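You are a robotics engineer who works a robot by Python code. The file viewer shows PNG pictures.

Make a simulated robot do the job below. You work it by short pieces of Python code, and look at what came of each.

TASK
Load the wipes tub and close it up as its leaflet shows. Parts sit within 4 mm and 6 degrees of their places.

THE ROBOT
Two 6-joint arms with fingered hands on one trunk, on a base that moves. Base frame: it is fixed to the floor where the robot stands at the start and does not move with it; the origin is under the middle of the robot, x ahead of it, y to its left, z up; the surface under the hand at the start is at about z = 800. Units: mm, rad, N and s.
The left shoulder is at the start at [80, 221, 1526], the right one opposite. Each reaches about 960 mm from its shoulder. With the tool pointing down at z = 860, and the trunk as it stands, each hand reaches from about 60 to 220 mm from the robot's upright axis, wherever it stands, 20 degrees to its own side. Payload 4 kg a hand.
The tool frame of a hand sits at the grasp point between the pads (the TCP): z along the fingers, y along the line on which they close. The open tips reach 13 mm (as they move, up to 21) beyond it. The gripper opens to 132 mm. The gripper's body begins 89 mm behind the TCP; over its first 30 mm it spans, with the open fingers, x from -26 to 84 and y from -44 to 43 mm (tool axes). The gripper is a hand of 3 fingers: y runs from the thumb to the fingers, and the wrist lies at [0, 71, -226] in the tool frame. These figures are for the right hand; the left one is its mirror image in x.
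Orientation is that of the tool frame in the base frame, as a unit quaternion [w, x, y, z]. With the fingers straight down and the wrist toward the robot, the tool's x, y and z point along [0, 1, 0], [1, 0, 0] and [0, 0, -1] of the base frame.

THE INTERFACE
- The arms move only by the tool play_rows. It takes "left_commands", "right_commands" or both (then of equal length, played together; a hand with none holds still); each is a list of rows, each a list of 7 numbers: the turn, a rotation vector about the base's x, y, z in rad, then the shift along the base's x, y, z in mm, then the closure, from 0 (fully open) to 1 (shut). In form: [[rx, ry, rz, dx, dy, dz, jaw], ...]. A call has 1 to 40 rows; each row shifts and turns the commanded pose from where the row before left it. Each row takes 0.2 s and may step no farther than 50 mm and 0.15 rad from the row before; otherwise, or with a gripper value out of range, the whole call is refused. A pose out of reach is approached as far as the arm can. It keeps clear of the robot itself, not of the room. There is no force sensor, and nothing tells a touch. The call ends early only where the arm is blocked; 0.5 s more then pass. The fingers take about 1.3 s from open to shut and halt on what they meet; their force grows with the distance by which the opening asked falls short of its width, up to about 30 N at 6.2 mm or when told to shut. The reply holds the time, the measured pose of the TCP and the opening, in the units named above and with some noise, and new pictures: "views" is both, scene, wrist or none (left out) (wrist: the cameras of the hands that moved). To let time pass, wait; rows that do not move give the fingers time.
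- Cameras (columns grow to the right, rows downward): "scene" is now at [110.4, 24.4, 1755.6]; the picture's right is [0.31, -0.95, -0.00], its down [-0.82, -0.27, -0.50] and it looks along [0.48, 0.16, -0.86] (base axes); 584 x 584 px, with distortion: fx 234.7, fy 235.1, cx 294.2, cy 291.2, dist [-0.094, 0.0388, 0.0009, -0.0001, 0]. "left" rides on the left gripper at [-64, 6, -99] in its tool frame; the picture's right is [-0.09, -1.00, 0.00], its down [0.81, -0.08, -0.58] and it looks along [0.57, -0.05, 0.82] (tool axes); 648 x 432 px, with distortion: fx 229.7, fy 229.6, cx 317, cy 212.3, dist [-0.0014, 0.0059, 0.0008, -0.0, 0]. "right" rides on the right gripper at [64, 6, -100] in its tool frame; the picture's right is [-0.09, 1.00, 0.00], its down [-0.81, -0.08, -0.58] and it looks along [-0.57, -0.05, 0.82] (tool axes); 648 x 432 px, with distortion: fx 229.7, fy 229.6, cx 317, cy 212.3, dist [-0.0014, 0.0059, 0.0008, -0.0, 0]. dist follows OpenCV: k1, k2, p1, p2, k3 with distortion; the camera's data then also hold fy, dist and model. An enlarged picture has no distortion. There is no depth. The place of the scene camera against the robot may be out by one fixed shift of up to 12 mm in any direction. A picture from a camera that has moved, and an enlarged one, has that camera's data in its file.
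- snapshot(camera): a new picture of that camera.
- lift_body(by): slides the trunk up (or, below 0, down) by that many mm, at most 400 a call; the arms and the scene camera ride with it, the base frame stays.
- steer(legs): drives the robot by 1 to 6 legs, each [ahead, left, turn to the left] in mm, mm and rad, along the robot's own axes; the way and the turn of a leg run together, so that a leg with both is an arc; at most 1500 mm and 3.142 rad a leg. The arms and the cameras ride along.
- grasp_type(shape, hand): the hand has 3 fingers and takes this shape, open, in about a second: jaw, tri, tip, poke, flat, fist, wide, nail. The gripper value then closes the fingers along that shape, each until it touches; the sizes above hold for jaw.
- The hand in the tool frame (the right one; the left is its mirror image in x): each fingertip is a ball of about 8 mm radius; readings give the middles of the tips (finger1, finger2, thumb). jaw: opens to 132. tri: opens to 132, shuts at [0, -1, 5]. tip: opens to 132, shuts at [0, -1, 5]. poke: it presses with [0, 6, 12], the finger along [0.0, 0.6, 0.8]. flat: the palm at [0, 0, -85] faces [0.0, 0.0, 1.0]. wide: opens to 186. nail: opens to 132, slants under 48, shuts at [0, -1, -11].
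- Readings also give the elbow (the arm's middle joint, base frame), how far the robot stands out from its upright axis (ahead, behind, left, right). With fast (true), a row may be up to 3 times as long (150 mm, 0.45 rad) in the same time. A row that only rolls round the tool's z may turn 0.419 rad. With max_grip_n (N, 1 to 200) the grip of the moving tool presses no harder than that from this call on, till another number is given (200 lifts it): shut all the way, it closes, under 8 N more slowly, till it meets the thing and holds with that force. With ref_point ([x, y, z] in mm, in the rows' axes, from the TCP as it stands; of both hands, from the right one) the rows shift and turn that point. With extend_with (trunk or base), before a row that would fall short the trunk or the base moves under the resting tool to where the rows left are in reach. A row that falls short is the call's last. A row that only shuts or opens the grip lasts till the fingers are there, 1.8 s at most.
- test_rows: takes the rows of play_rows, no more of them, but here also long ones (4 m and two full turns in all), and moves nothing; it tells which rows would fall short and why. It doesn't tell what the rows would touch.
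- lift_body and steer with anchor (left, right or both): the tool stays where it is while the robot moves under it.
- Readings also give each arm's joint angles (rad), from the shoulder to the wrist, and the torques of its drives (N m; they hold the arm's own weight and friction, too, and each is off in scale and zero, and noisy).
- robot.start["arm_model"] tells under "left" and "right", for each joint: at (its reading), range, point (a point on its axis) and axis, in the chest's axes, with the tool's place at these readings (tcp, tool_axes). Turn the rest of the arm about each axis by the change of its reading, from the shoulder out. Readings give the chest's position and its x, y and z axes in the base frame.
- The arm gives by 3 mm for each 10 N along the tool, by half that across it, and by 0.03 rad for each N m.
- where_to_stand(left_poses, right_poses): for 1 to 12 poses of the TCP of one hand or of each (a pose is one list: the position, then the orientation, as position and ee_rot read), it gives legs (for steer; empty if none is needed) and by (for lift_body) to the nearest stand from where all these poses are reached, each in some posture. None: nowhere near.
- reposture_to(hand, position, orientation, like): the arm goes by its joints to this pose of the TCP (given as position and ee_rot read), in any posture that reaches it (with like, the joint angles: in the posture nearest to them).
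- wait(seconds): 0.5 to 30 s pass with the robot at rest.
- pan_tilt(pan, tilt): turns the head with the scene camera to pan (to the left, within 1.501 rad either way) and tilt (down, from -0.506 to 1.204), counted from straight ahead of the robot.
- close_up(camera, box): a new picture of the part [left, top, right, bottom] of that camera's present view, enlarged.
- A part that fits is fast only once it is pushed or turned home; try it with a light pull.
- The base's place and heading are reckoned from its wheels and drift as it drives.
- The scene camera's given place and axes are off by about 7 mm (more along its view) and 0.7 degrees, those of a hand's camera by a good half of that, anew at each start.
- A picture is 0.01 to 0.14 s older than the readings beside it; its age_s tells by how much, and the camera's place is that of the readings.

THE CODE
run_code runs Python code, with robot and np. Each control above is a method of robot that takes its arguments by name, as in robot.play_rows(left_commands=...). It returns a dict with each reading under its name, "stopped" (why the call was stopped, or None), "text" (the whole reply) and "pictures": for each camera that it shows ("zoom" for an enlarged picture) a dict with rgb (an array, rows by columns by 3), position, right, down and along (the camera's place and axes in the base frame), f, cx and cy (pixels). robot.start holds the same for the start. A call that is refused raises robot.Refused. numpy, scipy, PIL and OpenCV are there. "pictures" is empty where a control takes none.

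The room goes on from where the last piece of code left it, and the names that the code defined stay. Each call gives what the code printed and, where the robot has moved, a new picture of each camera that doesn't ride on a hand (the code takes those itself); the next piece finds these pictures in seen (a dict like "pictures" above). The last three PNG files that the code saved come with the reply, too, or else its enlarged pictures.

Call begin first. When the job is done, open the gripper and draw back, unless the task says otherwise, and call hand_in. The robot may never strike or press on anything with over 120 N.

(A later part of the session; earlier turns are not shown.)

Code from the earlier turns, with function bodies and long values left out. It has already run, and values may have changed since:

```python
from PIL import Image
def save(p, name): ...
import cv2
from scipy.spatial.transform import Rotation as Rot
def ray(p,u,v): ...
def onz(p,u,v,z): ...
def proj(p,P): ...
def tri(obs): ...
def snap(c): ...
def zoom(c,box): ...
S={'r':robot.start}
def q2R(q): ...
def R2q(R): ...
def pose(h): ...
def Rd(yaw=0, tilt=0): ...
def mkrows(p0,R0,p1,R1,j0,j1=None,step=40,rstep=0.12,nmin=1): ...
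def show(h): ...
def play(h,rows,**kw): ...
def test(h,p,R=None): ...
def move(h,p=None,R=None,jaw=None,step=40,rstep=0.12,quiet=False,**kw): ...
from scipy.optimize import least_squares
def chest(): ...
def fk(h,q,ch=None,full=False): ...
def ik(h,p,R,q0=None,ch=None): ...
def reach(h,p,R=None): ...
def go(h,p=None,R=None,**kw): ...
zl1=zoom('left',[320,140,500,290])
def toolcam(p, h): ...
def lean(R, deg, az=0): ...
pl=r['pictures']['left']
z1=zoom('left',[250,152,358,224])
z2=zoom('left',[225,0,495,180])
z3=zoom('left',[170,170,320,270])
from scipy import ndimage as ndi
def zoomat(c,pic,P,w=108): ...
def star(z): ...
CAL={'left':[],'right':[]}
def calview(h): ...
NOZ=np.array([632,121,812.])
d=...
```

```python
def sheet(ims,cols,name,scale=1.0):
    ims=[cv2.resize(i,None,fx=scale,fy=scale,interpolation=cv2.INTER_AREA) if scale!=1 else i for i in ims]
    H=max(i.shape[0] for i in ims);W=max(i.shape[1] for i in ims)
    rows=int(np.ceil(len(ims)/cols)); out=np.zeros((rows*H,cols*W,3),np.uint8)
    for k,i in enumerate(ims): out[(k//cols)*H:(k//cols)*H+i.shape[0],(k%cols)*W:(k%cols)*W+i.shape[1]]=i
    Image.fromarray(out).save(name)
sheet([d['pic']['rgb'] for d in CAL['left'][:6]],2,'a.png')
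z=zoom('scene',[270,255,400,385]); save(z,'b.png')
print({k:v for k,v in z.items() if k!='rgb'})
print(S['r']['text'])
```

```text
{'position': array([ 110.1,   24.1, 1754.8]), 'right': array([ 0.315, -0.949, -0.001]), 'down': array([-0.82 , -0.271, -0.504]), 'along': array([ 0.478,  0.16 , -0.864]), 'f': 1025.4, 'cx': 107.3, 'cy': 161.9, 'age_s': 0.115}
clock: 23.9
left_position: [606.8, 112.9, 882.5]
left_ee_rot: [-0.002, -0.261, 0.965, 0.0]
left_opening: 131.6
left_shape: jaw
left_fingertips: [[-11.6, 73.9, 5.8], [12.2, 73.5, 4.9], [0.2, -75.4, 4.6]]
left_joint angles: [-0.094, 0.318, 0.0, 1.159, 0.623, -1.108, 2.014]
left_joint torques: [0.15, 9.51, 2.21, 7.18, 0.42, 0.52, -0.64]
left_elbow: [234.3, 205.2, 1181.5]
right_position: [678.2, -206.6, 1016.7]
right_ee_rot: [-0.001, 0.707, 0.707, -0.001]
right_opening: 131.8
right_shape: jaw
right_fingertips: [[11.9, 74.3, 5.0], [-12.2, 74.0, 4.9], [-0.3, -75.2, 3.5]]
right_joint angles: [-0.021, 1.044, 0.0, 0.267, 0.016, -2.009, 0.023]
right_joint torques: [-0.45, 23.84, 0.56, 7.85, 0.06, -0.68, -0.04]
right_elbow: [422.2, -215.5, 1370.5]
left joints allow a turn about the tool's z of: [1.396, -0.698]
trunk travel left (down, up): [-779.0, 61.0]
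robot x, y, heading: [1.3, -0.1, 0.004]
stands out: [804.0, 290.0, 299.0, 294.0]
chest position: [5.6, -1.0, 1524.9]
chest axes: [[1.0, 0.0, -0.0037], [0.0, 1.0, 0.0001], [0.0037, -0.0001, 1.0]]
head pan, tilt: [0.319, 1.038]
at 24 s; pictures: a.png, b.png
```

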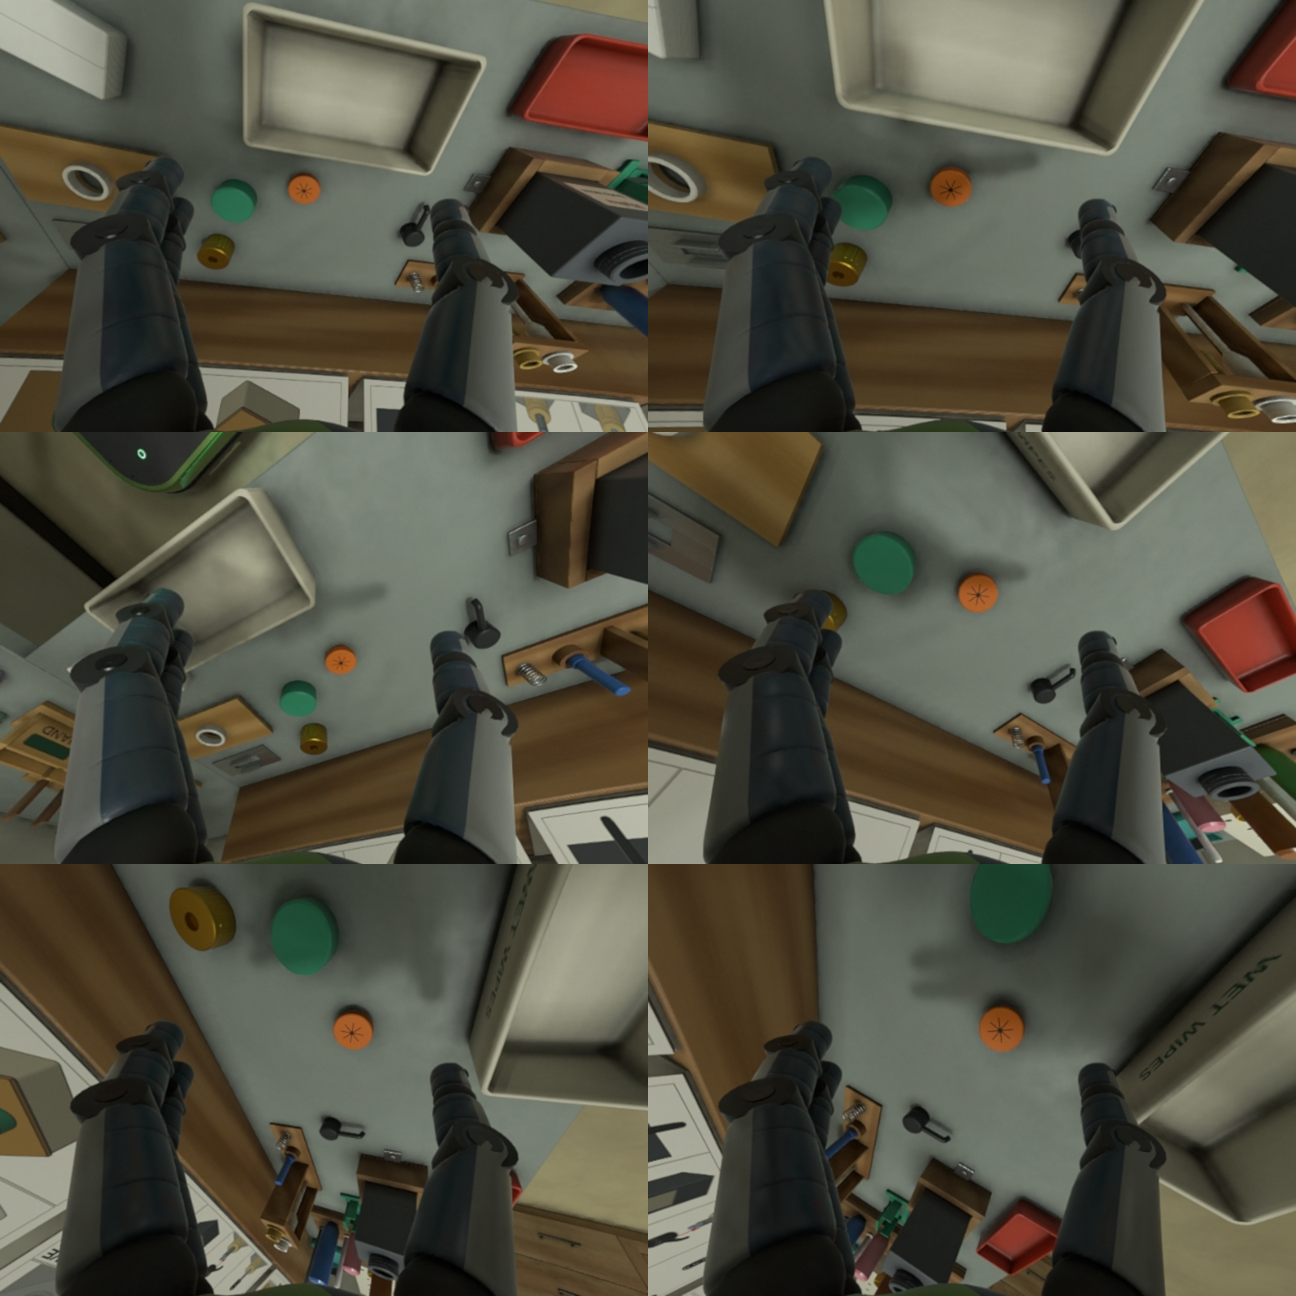

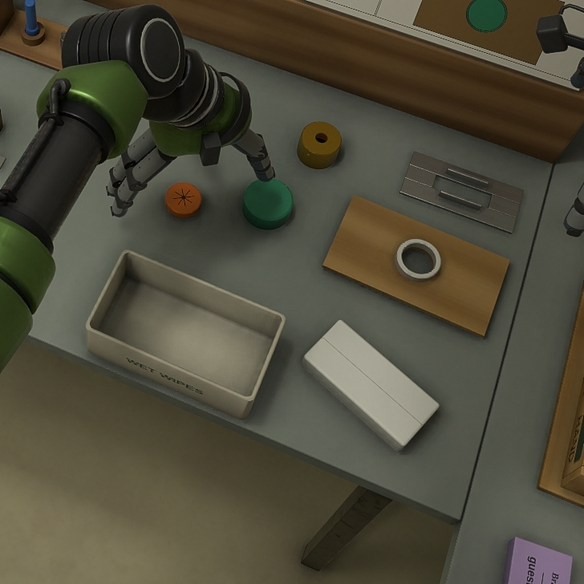

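```python
go('left',[610,110,960],Rd(120))
def corr(p,x):
    # x: rotvec (camera frame), shift (camera frame)
    C=np.array([p['right'],p['down'],p['along']]).T
    U,_,Vt=np.linalg.svd(C); C=U@Vt
    C2=C@Rot.from_rotvec(x[:3]).as_matrix()
    q=dict(p); q['right'],q['down'],q['along']=C2.T; q['position']=np.array(p['position'])+C@x[3:6]
    return q
def calib(h):
    D=[d for d in CAL[h] if d['s'] is not None]
    def f(x):
        out=[]
        for d in D:
            q=corr(d['z'],x[:6]); dist=np.linalg.norm(x[6:]-q['position'])
            out+=list((proj(q,x[6:])[0]-d['s'])/q['f']*dist/0.4)
        return np.r_[out,x[:3]/0.007,x[3:6]/3]
    s=least_squares(f,np.r_[np.zeros(6),NOZ])
    cov=np.linalg.inv(s.jac.T@s.jac)
    print(np.degrees(s.x[:3]),s.x[3:6],s.x[6:],'\nsd',np.sqrt(np.diag(cov)),'\nres mm',(s.fun[:-6]*0.4).round(2))
    return s.x
x=calib('left'); X={'left':x[:6]}
```

```text
left pos [604.9 113.  961.1] err [-5.1  3.   1.1] rerr [-0.1  0.1  0.3] open 131.6 t 24.9 stopped None
[0.086 0.37  0.046] [ 0.777 -1.069 -1.73 ] [626.191 122.955 819.732] 
sd [0.004 0.004 0.004 0.926 1.021 0.8   0.246 0.155 1.337] 
res mm [-0.78 -0.12  0.12 -0.16  0.18 -0.25 -0.09  0.75  0.9   0.42 -0.87 -0.76  0.52  0.78  0.65 -0.69 -0.2  -0.27 -0.41  0.34]
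at 25 s; pictures: scene
```

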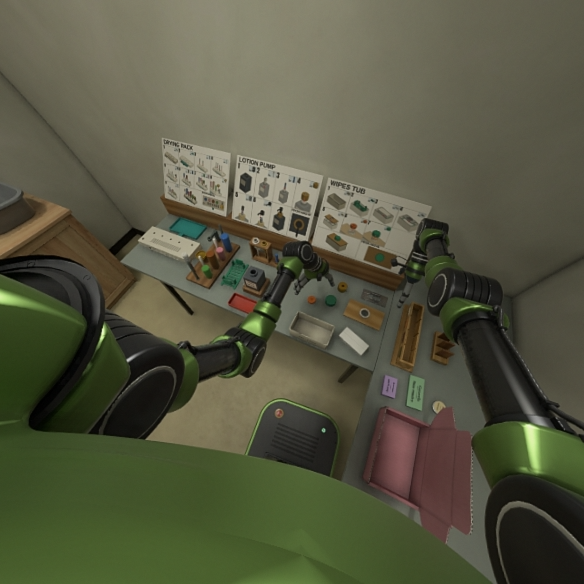

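```python
def C(p,h): return corr(p,X[h]) if h in X else p
v=[C(d['pic'],'left') for d in CAL['left']]
print('before: far-right corner',tri([(v[0],246,143),(v[1],838-648,105)]),'far-left',tri([(v[0],431,174),(v[1],1114-648,153)]))
go('left',[530,80,1000],Rd(120))
p=snap('left'); save(p,'a.png'); vA=C(p,'left')
```

```text
before: far-right corner (array([538.676,  90.49 , 928.221]), [1.12, 1.12]) far-left (array([577.239, 243.351, 844.42 ]), [6.06, 6.06])
left pos [ 526.    81.5 1001.4] err [-4.   1.5  1.4] rerr [ 0.   0.  -0.2] open 131.6 t 26.1 stopped None
at 26 s; pictures: scene, a.png
```

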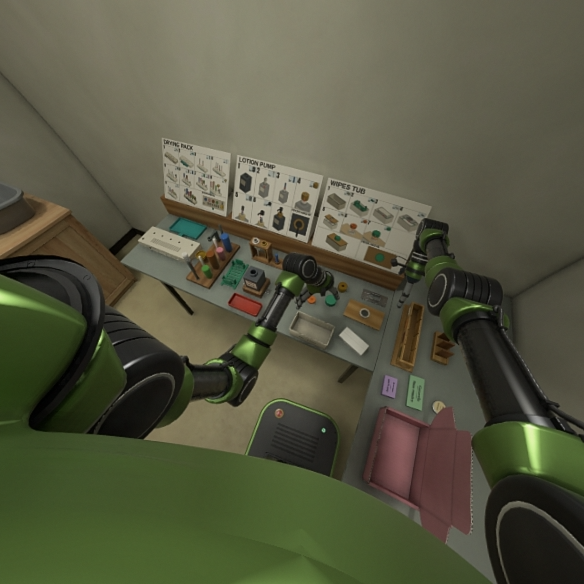

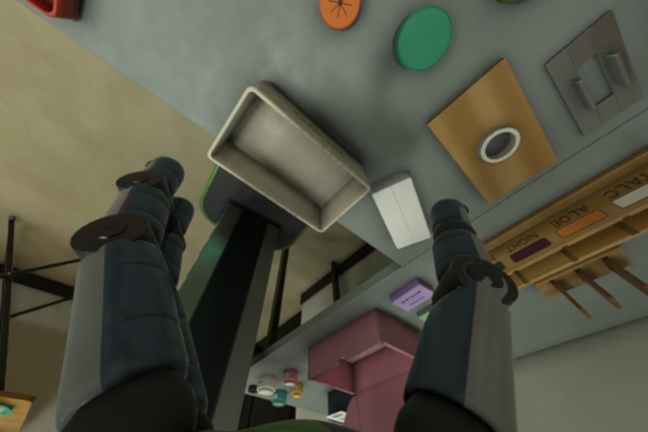

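```python
zA=C(zoom('left',[180,75,420,235]),'left'); save(zA,'a.png')
go('left',[510,-10,1000],Rd(100))
p=snap('left'); vB=C(p,'left'); save(p,'c.png')
zB=C(zoomat('left',p,[470,80,860],300),'left'); save(zB,'b.png')
```

```text
left pos [ 508.4   -9.7 1002.7] err [-1.6  0.3  2.7] rerr [-0.   0.1  0.1] open 131.6 t 27.3 stopped None
at 27 s; pictures: scene, a.png, c.png, b.png
```

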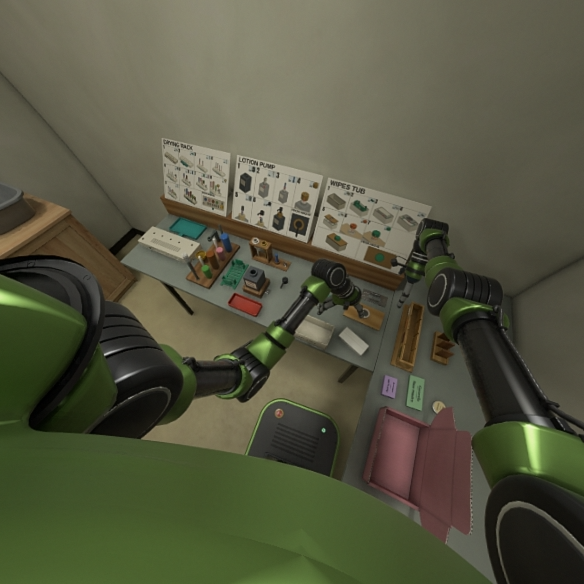

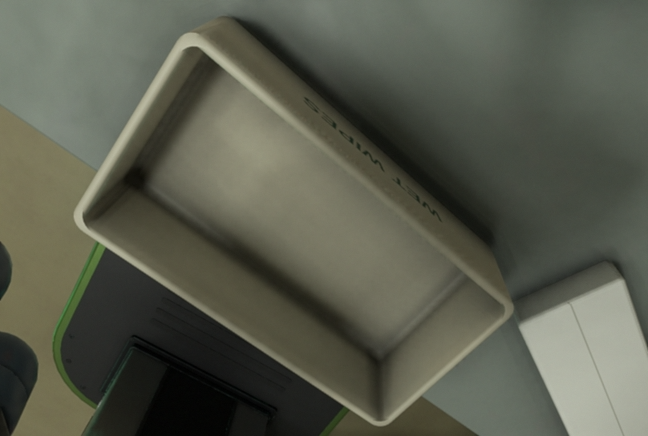

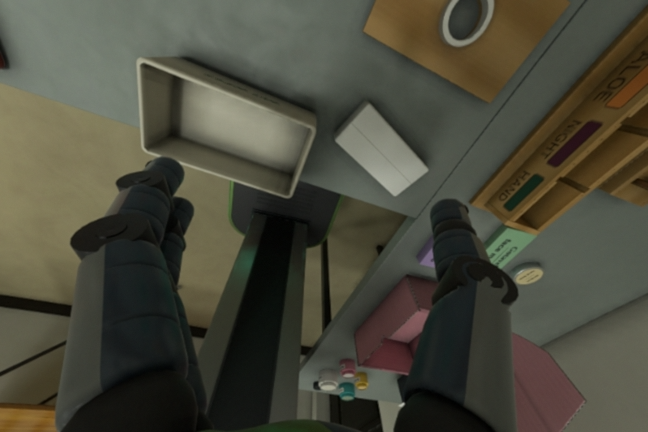

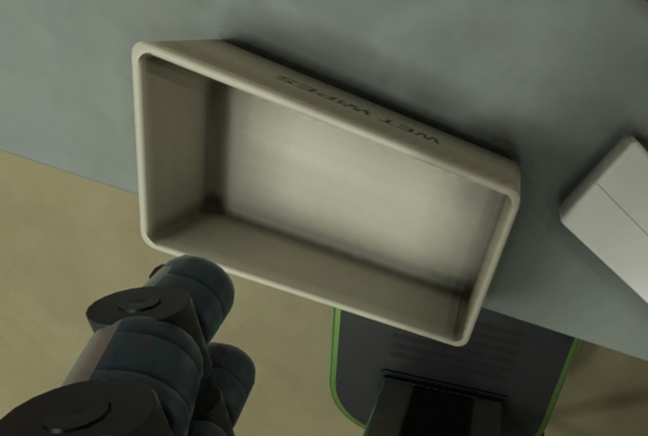

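```python
cs=[((190,38),(138,47)),((508,309),(516,197)),((382,420),(463,341)),((81,222),(148,241))]
P=[]
for a,b in cs:
    x,e=tri([(zA,*a),(zB,*b)]); P.append(x); print(x,e)
P=np.array(P); print(P.mean(0),[np.linalg.norm(P[i]-P[(i+1)%4]) for i in range(4)])
print('tub foot',tri([(zA,226,17),(zB,226,41)]))
print('wipes',tri([(zA,519,322),(zB,561,219)]))
print('lid corner',tri([(vA,428,124),(vB,364,30)]),tri([(vA,489,203),(vB,490,101)]))
print('edge',onz(zB,0,151,803),onz(zB,640,358,803))
zr=P[:,2].mean()
print('old corners',[onz(v[0],*c,zr) for c in [(246,143),(431,174),(485,60),(247,6)]])
print('old corners v1',[onz(v[1],*c,zr) for c in [(838-648,105),(1114-648,153)]])
```

```text
[523.296 154.571 859.423] [0.46, 0.46]
[506.742  -9.368 857.676] [0.16, 0.16]
[421.228  -1.193 857.133] [0.33, 0.33]
[438.663 160.893 861.952] [0.32, 0.32]
[472.482  76.226 859.046] [np.float64(164.78174516594672), np.float64(85.9052043360703), np.float64(163.09204476652602), np.float64(84.9064259319242)]
tub foot (array([522.772, 155.433, 783.199]), [1.33, 1.33])
wipes (array([492.236, -39.843, 819.662]), [0.31, 0.31])
lid corner (array([601.808, -35.944, 804.935]), [0.07, 0.07]) (array([ 579.693, -201.589,  810.296]), [0.39, 0.39])
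edge [440.067 269.645 803.   ] [ 407.38  -128.478  803.   ]
old corners [array([561.812,  72.411, 859.046]), array([576.134, 240.141, 859.046]), array([487.543, 245.225, 859.046]), array([473.791,  80.559, 859.046])]
old corners v1 [array([554.532,  56.585, 859.046]), array([568.025, 227.011, 859.046])]
at 27 s; pictures: none, as the robot has not moved
```

```python
zs1=zoom('scene',[190,225,290,325]); save(zs1,'a.png')
go('left',[560,200,1040],Rd(120))
go('left',[610,490,1060],Rd(150))
p=snap('left'); vC=C(p,'left'); save(p,'b.png')
zC=C(zoomat('left',p,[650,510,810],240),'left'); save(zC,'c.png')
```

```text
left pos [ 559.1  198.7 1040.3] err [-0.9 -1.3  0.3] rerr [-0.2 -0.2  0. ] open 131.6 t 29.2 stopped None
left pos [ 609.1  491.1 1062.6] err [-0.9  1.1  2.6] rerr [-0.1  0.1  0. ] open 131.6 t 31.3 stopped None
at 31 s; pictures: scene, a.png, b.png, c.png
```

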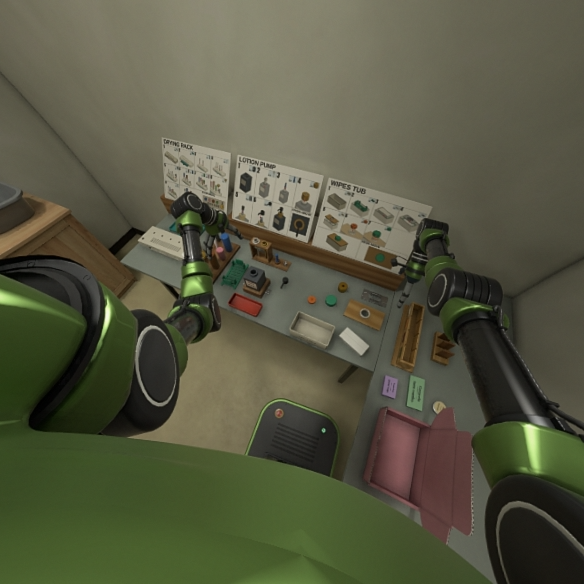

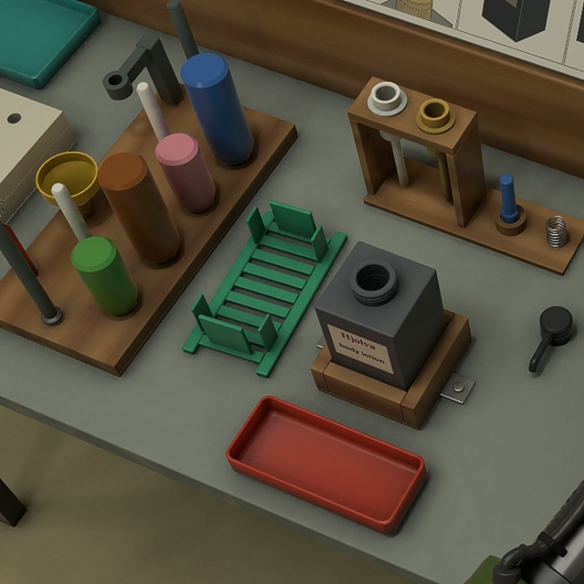

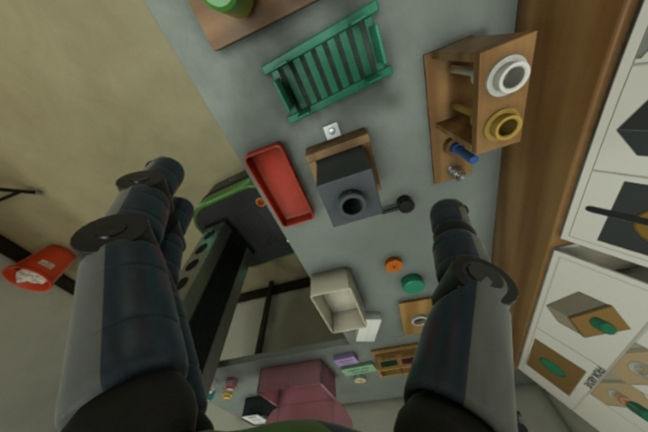

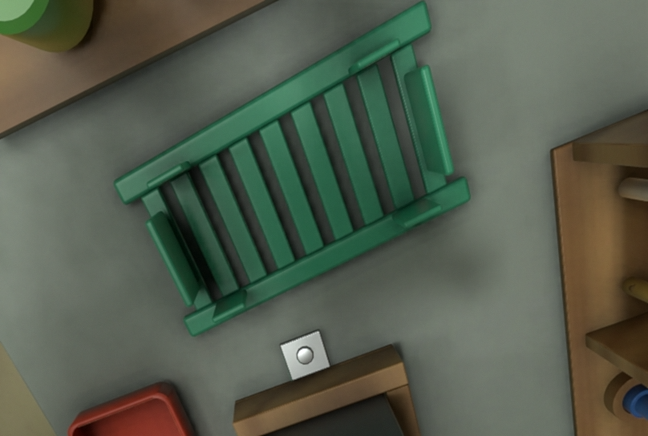

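```python
zl1c=C(zl1,'left')
def T(name,*obs):
    x,e=tri(obs); print(name,x,e); return x
# rails' outer top corners
T('far-right rail',(zC,467,178),(zl1c,158,124),(zs1,347,235))
T('far-right rail',(zC,467,178),(zl1c,158,124))
T('far-right rail s',(zC,467,178),(zs1,347,235))
T('far-left rail',(zC,424,2),(zs1,275,203))
T('near-left rail',(zC,115,182),(zs1,183,349))
T('near-left rail',(zC,115,182),(zl1c,386,346))
T('near-right rail',(zC,194,335),(zs1,266,375))
T('far tab L',(zC,424,67),(zl1c,125,249))
T('far tab R',(zC,450,174),(zl1c,135,193))
T('near tab L',(zC,151,221),(zl1c,351,357))
T('near tab R',(zC,188,303),(zs1,246,331))
T('bottle top',(vC,352,205),(zl1c,347,98))
T('blue top',(zs1,205,69),(C(pl,'left'),0,0)) if 0 else None
T('green top',(zs1,96,254),(vC,222,-5))
T('pink top',(zs1,178,149),(zl1c,74,389))
T('white pump',(zs1,386,92),(vC,513,76))
```

```text
far-right rail [727.892 491.093 778.375] [1.72, 9.51, 10.88]
far-right rail [723.711 495.079 789.835] [1.77, 1.77]
far-right rail s [735.055 488.328 762.293] [3.46, 3.46]
far-left rail [734.09  562.783 777.3  ] [8.85, 8.85]
near-left rail [565.139 563.153 787.477] [4.91, 4.91]
near-left rail [563.151 566.817 798.016] [1.0, 1.0]
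near-right rail [564.846 482.247 787.218] [2.54, 2.54]
far tab L [704.865 547.304 844.533] [1.09, 1.09]
far tab R [704.822 508.213 846.231] [0.99, 0.99]
near tab L [578.339 546.045 844.591] [1.8, 1.8]
near tab R [578.879 501.733 823.705] [5.73, 5.73]
bottle top [612.114 393.02  925.422] [1.01, 1.01]
green top [580.592 619.833 881.886] [4.5, 4.5]
pink top [682.383 583.861 915.508] [3.81, 3.81]
white pump [803.859 453.725 898.716] [1.96, 1.96]
at 31 s; pictures: none, as the robot has not moved
```

```python
go('left',[640,560,1040],Rd(175))
p=snap('left'); vD=C(p,'left'); save(p,'a.png')
zD=C(zoomat('left',p,[643,527,815],240),'left'); save(zD,'b.png')
go('left',[600,570,1030],Rd(250))
p=snap('left'); vE=C(p,'left'); 
zE=C(zoomat('left',p,[643,527,815],240),'left'); 
sheet([vE['rgb'],zE['rgb']],1,'c.png')
print(S['r']['left_joint angles'])
```

```text
left pos [ 638.2  558.4 1040.1] err [-1.8 -1.6  0.1] rerr [-0.2  0.1  0.1] open 131.6 t 33.6 stopped None
left hand would fall short: row 6, 7, 8, 9, 10, 11 (row 6: joint 6 at its end (1 is at the shoulder); short by 3.0 mm and 0.122 rad; another posture of the arm reaches the last pose; with extend_with the robot looks for a place from which the rows are in reach)
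left fingertips at the last pose, as now bent (base frame): [[562.0, 504.0, 1026.0], [584.0, 496.0, 1026.0], [624.0, 640.0, 1027.0]]
Traceback (most recent call last):
  File "code21", line 5, in <module>
    go('left',[600,570,1030],Rd(250))
    ~~^^^^^^^^^^^^^^^^^^^^^^^^^^^^^^^
  File "code7", line 11, in go
    if not reach(h,p,R): raise RuntimeError('not in reach')
                         ^^^^^^^^^^^^^^^^^^^^^^^^^^^^^^^^^^
RuntimeError: not in reach
at 34 s; pictures: scene, a.png, b.png
```

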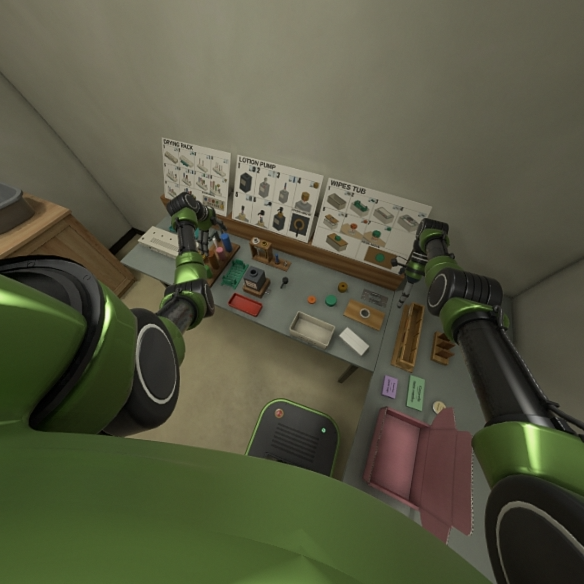

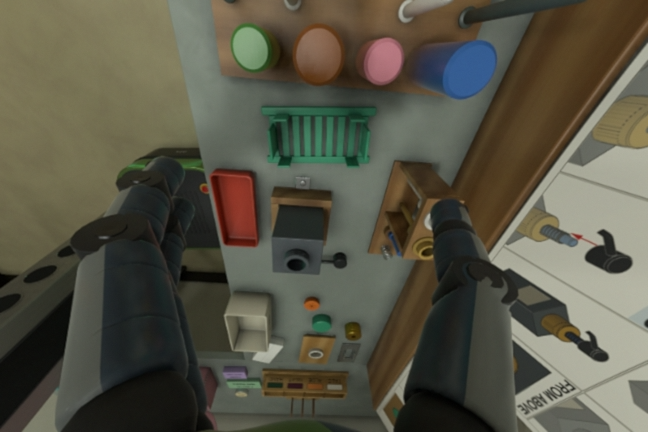

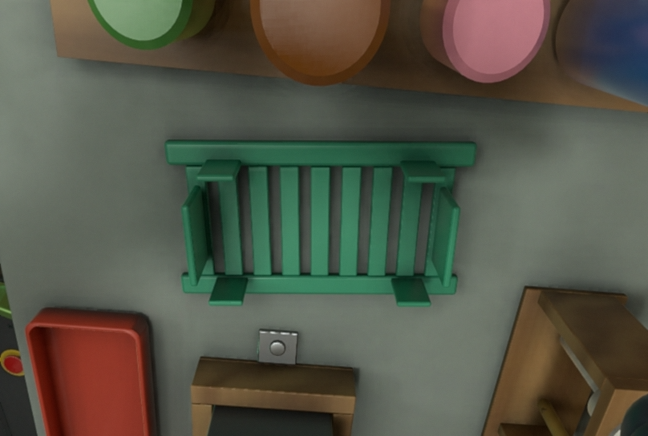

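```python
zD2=C(zoomat('left',vD,[643,527,815],170),'left'); save(zD2,'a.png')
go('left',[590,540,1020],Rd(90))
p=snap('left'); vE=C(p,'left'); 
zE=C(zoomat('left',p,[643,527,815],260),'left'); 
save(vE,'b.png');save(zE,'c.png')
```

```text
left pos [ 588.7  539.9 1021.7] err [-1.3 -0.1  1.7] rerr [-0.  -0.2  0. ] open 131.6 t 36.9 stopped None
at 37 s; pictures: scene, a.png, b.png, c.png
```

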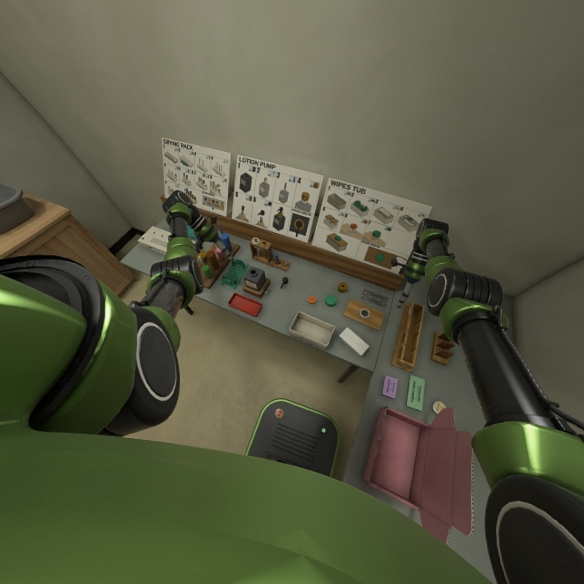

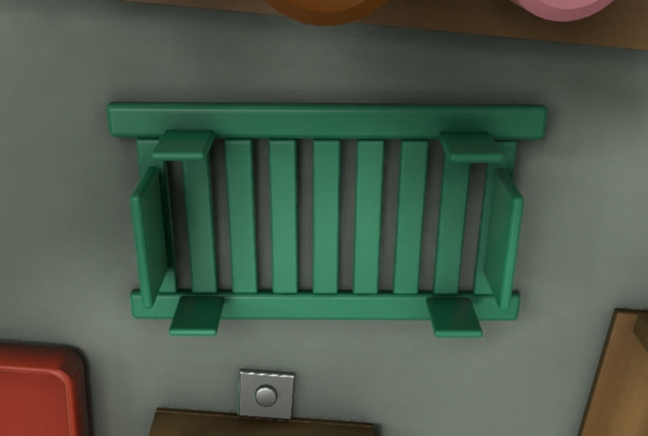

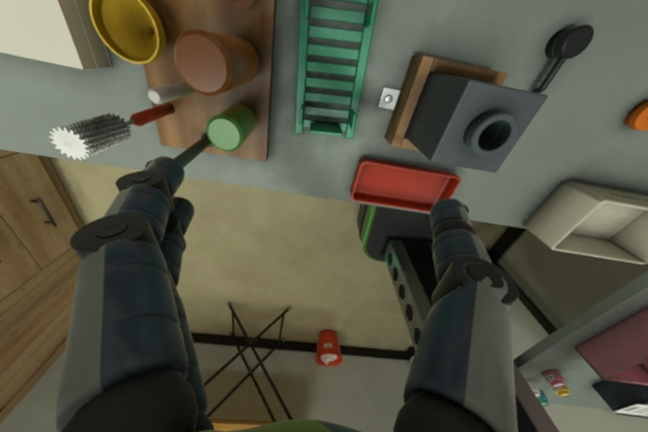

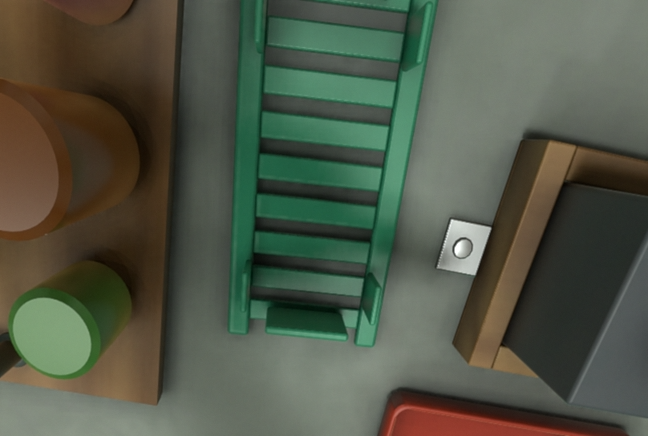

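```python
T('screw',(zD2,265,396),(zE,463,247),(zC,305,355))
T('near-left rail top',(zD2,108,105),(zE,229,333),(zC,115,182))
T('near-right rail top',(zD2,133,318),(zE,374,346),(zC,194,335))
T('far-left rail top',(zD2,546,109),(zC,424,2))
T('far-right rail top',(zD2,517,319),(zC,469,198))
T('near tab L',(zD2,137,198),(zE,267,333),(zC,151,221))
T('near tab R',(zD2,148,305),(zE,345,338),(zC,188,303))
T('far tab L',(zD2,518,198),(zC,424,67),(zl1c,125,249))
T('far tab R',(zD2,505,306),(zC,450,174),(zl1c,135,193))
T('side tab near R',(zD2,193,333),(zE,380,304),(zC,230,316))
T('side tab near L',(zD2,181,156),(zC,167,176))
T('side tab far R',(zD2,458,334),(zC,421,215))
T('green',(vD,251,48),(vE,226,133))
T('brown',(vD,319,53),(vE,201,62))
T('pink',(vD,383,61),(zl1c,74,389))
T('bottle',(vD,297,263),(vE,492,134))
print('blue at 920',onz(vD,471,68,920))
```

```text
screw [618.333 454.736 816.941] [0.69, 1.43, 0.74]
near-left rail top [566.782 565.733 814.433] [1.37, 2.09, 0.73]
near-right rail top [567.913 489.164 817.762] [0.67, 1.85, 1.27]
far-left rail top [717.762 566.652 819.309] [0.57, 0.57]
far-right rail top [717.63  491.307 821.129] [0.63, 0.63]
near tab L [581.335 545.971 857.048] [1.7, 2.67, 1.04]
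near tab R [580.819 509.983 855.493] [1.41, 1.52, 0.37]
far tab L [704.933 545.956 846.91 ] [1.96, 1.24, 2.02]
far tab R [705.358 507.83  847.088] [1.61, 0.36, 1.8]
side tab near R [594.158 494.565 843.51 ] [0.95, 1.27, 0.47]
side tab near L [595.973 557.467 847.498] [0.56, 0.56]
side tab far R [689.359 499.776 854.607] [0.56, 0.56]
green [580.758 628.388 889.968] [0.95, 0.95]
brown [641.01  625.425 929.537] [0.7, 0.7]
pink [699.395 619.885 890.999] [1.27, 1.27]
bottle [614.458 399.841 934.601] [1.0, 1.0]
blue at 920 [766.476 615.896 920.   ]
at 37 s; pictures: none, as the robot has not moved
```

```python
ref=zE
def shift(a,b):
    ga=cv2.cvtColor(a['rgb'],cv2.COLOR_RGB2GRAY).astype(np.float32);gb=cv2.cvtColor(b['rgb'],cv2.COLOR_RGB2GRAY).astype(np.float32)
    return np.array(cv2.phaseCorrelate(ga,gb)[0])
for i in range(8):
    if i%2==1: S['r']=robot.wait(seconds=0.5)
    z=zoomat('left',vE,[643,527,815],260) if i else zoomat('left',vE,[643,527,815],260)
    if i==0: z0=z
    print(z['position'],z['along'],z['right'],shift(z0,z),S['r']['left_position'],S['r']['left_ee_rot'],S['r']['chest position'])
```

```text
[ 651.5  546.6 1121.5] [-0.57  -0.053 -0.82 ] [ 0.094 -0.996 -0.   ] [0. 0.] [588.7, 539.9, 1021.7] [0.002, 0.0, 1.0, 0.0] [5.9, 2.6, 1525.7]
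[ 651.4  546.7 1121.1] [-0.571 -0.054 -0.82 ] [ 0.095 -0.996 -0.   ] [ 0.104 -1.38 ] [588.5, 540.0, 1021.4] [0.001, 0.0, 1.0, 0.0] [5.9, 2.6, 1525.7]
[ 651.4  546.7 1121.1] [-0.571 -0.054 -0.82 ] [ 0.095 -0.996 -0.   ] [ 0.115 -1.372] [588.5, 540.0, 1021.4] [0.001, 0.0, 1.0, 0.0] [5.9, 2.6, 1525.7]
[ 651.4  546.8 1121.2] [-0.571 -0.054 -0.82 ] [ 0.096 -0.995 -0.001] [ 0.216 -1.363] [588.5, 540.0, 1021.5] [0.001, -0.003, 1.0, 0.0] [5.9, 2.6, 1525.7]
[ 651.4  546.8 1121.2] [-0.571 -0.054 -0.82 ] [ 0.096 -0.995 -0.001] [ 0.22  -1.356] [588.5, 540.0, 1021.5] [0.001, -0.003, 1.0, 0.0] [5.9, 2.6, 1525.7]
[ 651.4  546.8 1121.2] [-0.571 -0.054 -0.82 ] [ 0.096 -0.995 -0.001] [ 0.229 -1.354] [588.5, 540.0, 1021.5] [0.001, -0.003, 1.0, 0.0] [5.9, 2.6, 1525.7]
[ 651.4  546.8 1121.2] [-0.571 -0.054 -0.82 ] [ 0.096 -0.995 -0.001] [ 0.216 -1.368] [588.5, 540.0, 1021.5] [0.001, -0.003, 1.0, 0.0] [5.9, 2.6, 1525.7]
[ 651.4  546.8 1121.2] [-0.571 -0.054 -0.82 ] [ 0.096 -0.995 -0.   ] [ 0.203 -1.401] [588.5, 540.0, 1021.5] [0.001, -0.003, 1.0, 0.0] [5.9, 2.6, 1525.7]
at 39 s; pictures: scene, 117_zoom.png, 118_zoom.png, 120_zoom.png
```

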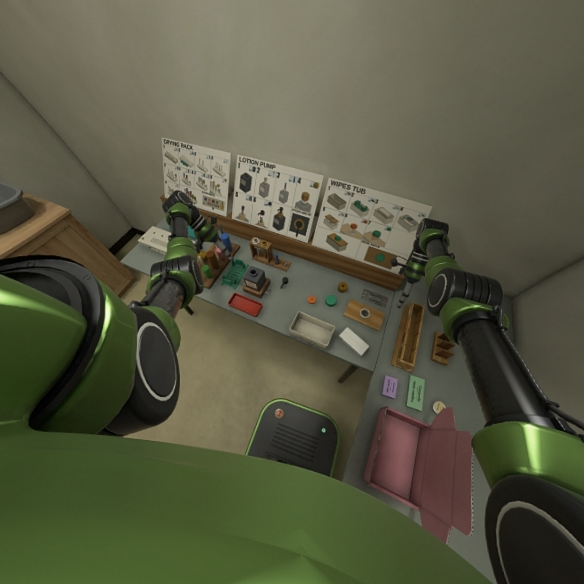

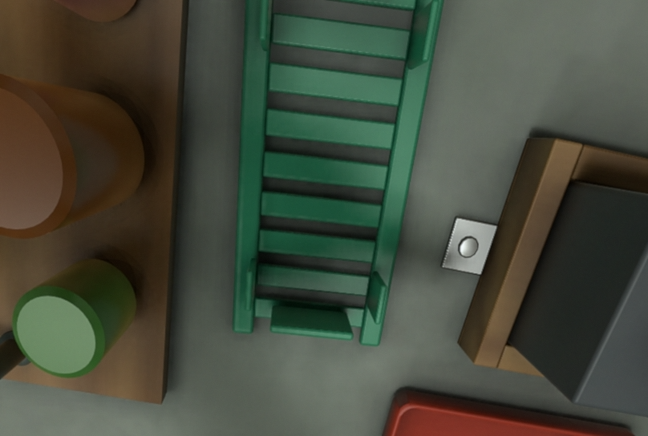

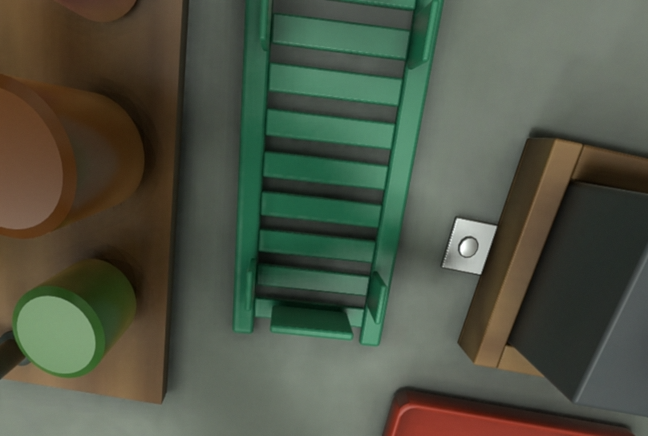

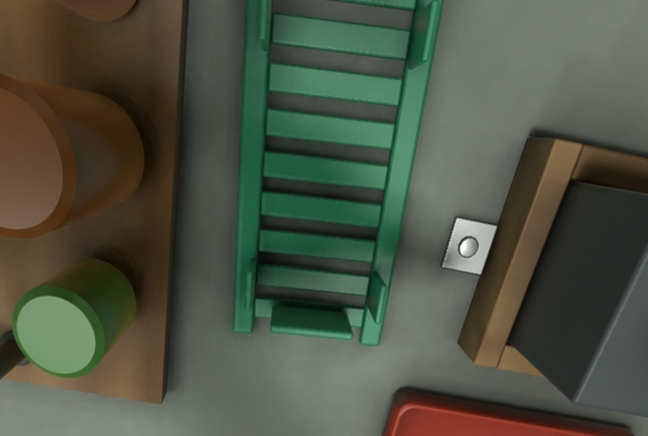

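```python
import time
def hires(c,n=3):
    t=time.time()
    W,H=648,432; F=229.7*n; out=np.zeros((H*n,W*n,3),np.float32); wt=np.zeros((H*n,W*n),np.float32)
    cx,cy=(317+.5)*n-.5,(212.3+.5)*n-.5
    for i in range(n):
        for j in range(n):
            l=max(0,i*W//n-4);r_=min(W,(i+1)*W//n+4);tp=max(0,j*H//n-3);b=min(H,(j+1)*H//n+3)
            z=zoom(c,[l,tp,r_,b]); s=F/z['f']
            M=np.array([[s,0,cx-s*z['cx']],[0,s,cy-s*z['cy']]])
            w=np.zeros(z['rgb'].shape[:2],np.float32); w[1:-1,1:-1]=1; w=cv2.distanceTransform((w>0).astype(np.uint8),cv2.DIST_L2,3).clip(0,20)+1e-3
            ww=cv2.warpAffine(w,M,(W*n,H*n))
            out+=cv2.warpAffine(z['rgb'].astype(np.float32),M,(W*n,H*n),flags=cv2.INTER_LINEAR,borderMode=cv2.BORDER_REPLICATE)*ww[...,None]; wt+=ww
    p={k:z[k] for k in ('position','right','down','along')}; p.update(f=F,cx=cx,cy=cy,rgb=(out/np.maximum(wt,1e-6)[...,None]).clip(0,255).astype(np.uint8),h=c,pose=pose(c),q=list(S['r'][c+'_joint angles']))
    return p
t=time.time(); HV=[hires('left')]; print(time.time()-t)
save(HV[0],'a.png')
```

```text
9.454219818115234
at 39 s; pictures: a.png
```

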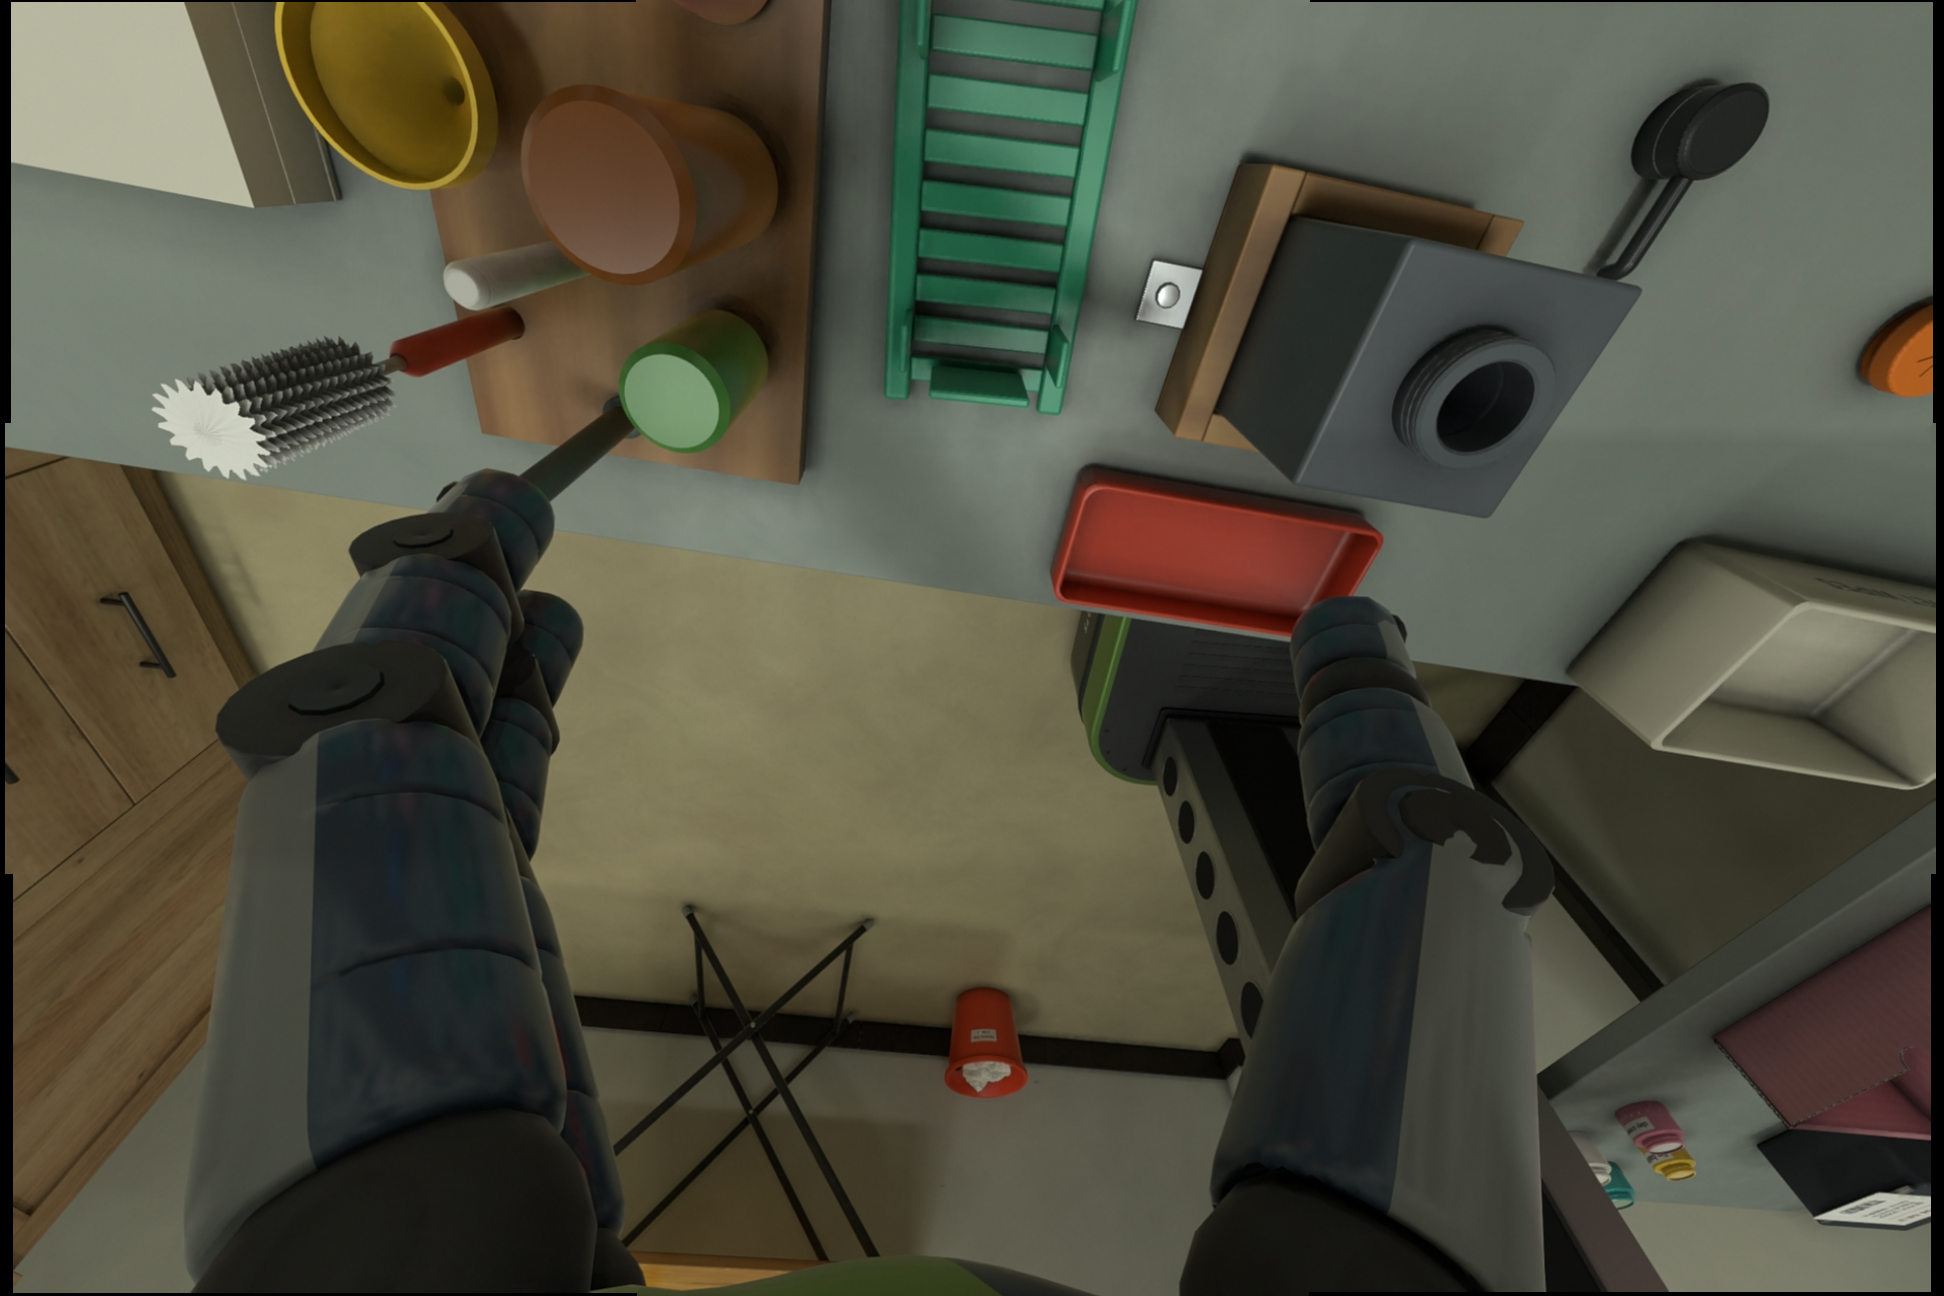

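```python
def look(h,p,R):
    go(h,p,R); S['r']=robot.wait(seconds=0.5); v=hires(h); HV.append(v); return v
for p,R in [([580,470,1020],Rd(120)),([600,500,1030],Rd(160)),([660,520,1030],Rd(182)),([640,400,1030],Rd(170)),([620,250,1020],Rd(150)),([600,180,960],Rd(140)),([620,120,940],Rd(100))]:
    look('left',p,R)
sheet([v['rgb'] for v in HV],3,'a.png',1/3)
```

```text
left pos [ 578.1  470.5 1020.7] err [-1.9  0.5  0.7] rerr [ 0.  -0.1  0.1] open 131.6 t 40.6 stopped None
left pos [ 596.3  499.8 1032. ] err [-3.7 -0.2  2. ] rerr [-0.5  0.1 -0.1] open 131.6 t 42.8 stopped None
left pos [ 657.8  519.1 1032. ] err [-2.2 -0.9  2. ] rerr [ 0.1 -0.1 -0.1] open 131.6 t 44.8 stopped None
left pos [ 636.6  402.2 1031.6] err [-3.4  2.2  1.6] rerr [0.1 0.2 0. ] open 131.6 t 46.7 stopped None
left pos [ 616.1  250.9 1020.2] err [-3.9  0.9  0.2] rerr [ 0.1 -0.1  0. ] open 131.6 t 49.3 stopped None
left pos [596.5 180.8 960.7] err [-3.5  0.8  0.7] rerr [-0.2  0.1  0.1] open 131.6 t 51.0 stopped None
left pos [617.8 120.6 940.8] err [-2.2  0.6  0.8] rerr [-0.1  0.1  0.1] open 131.6 t 53.2 stopped None
at 54 s; pictures: scene, a.png
```

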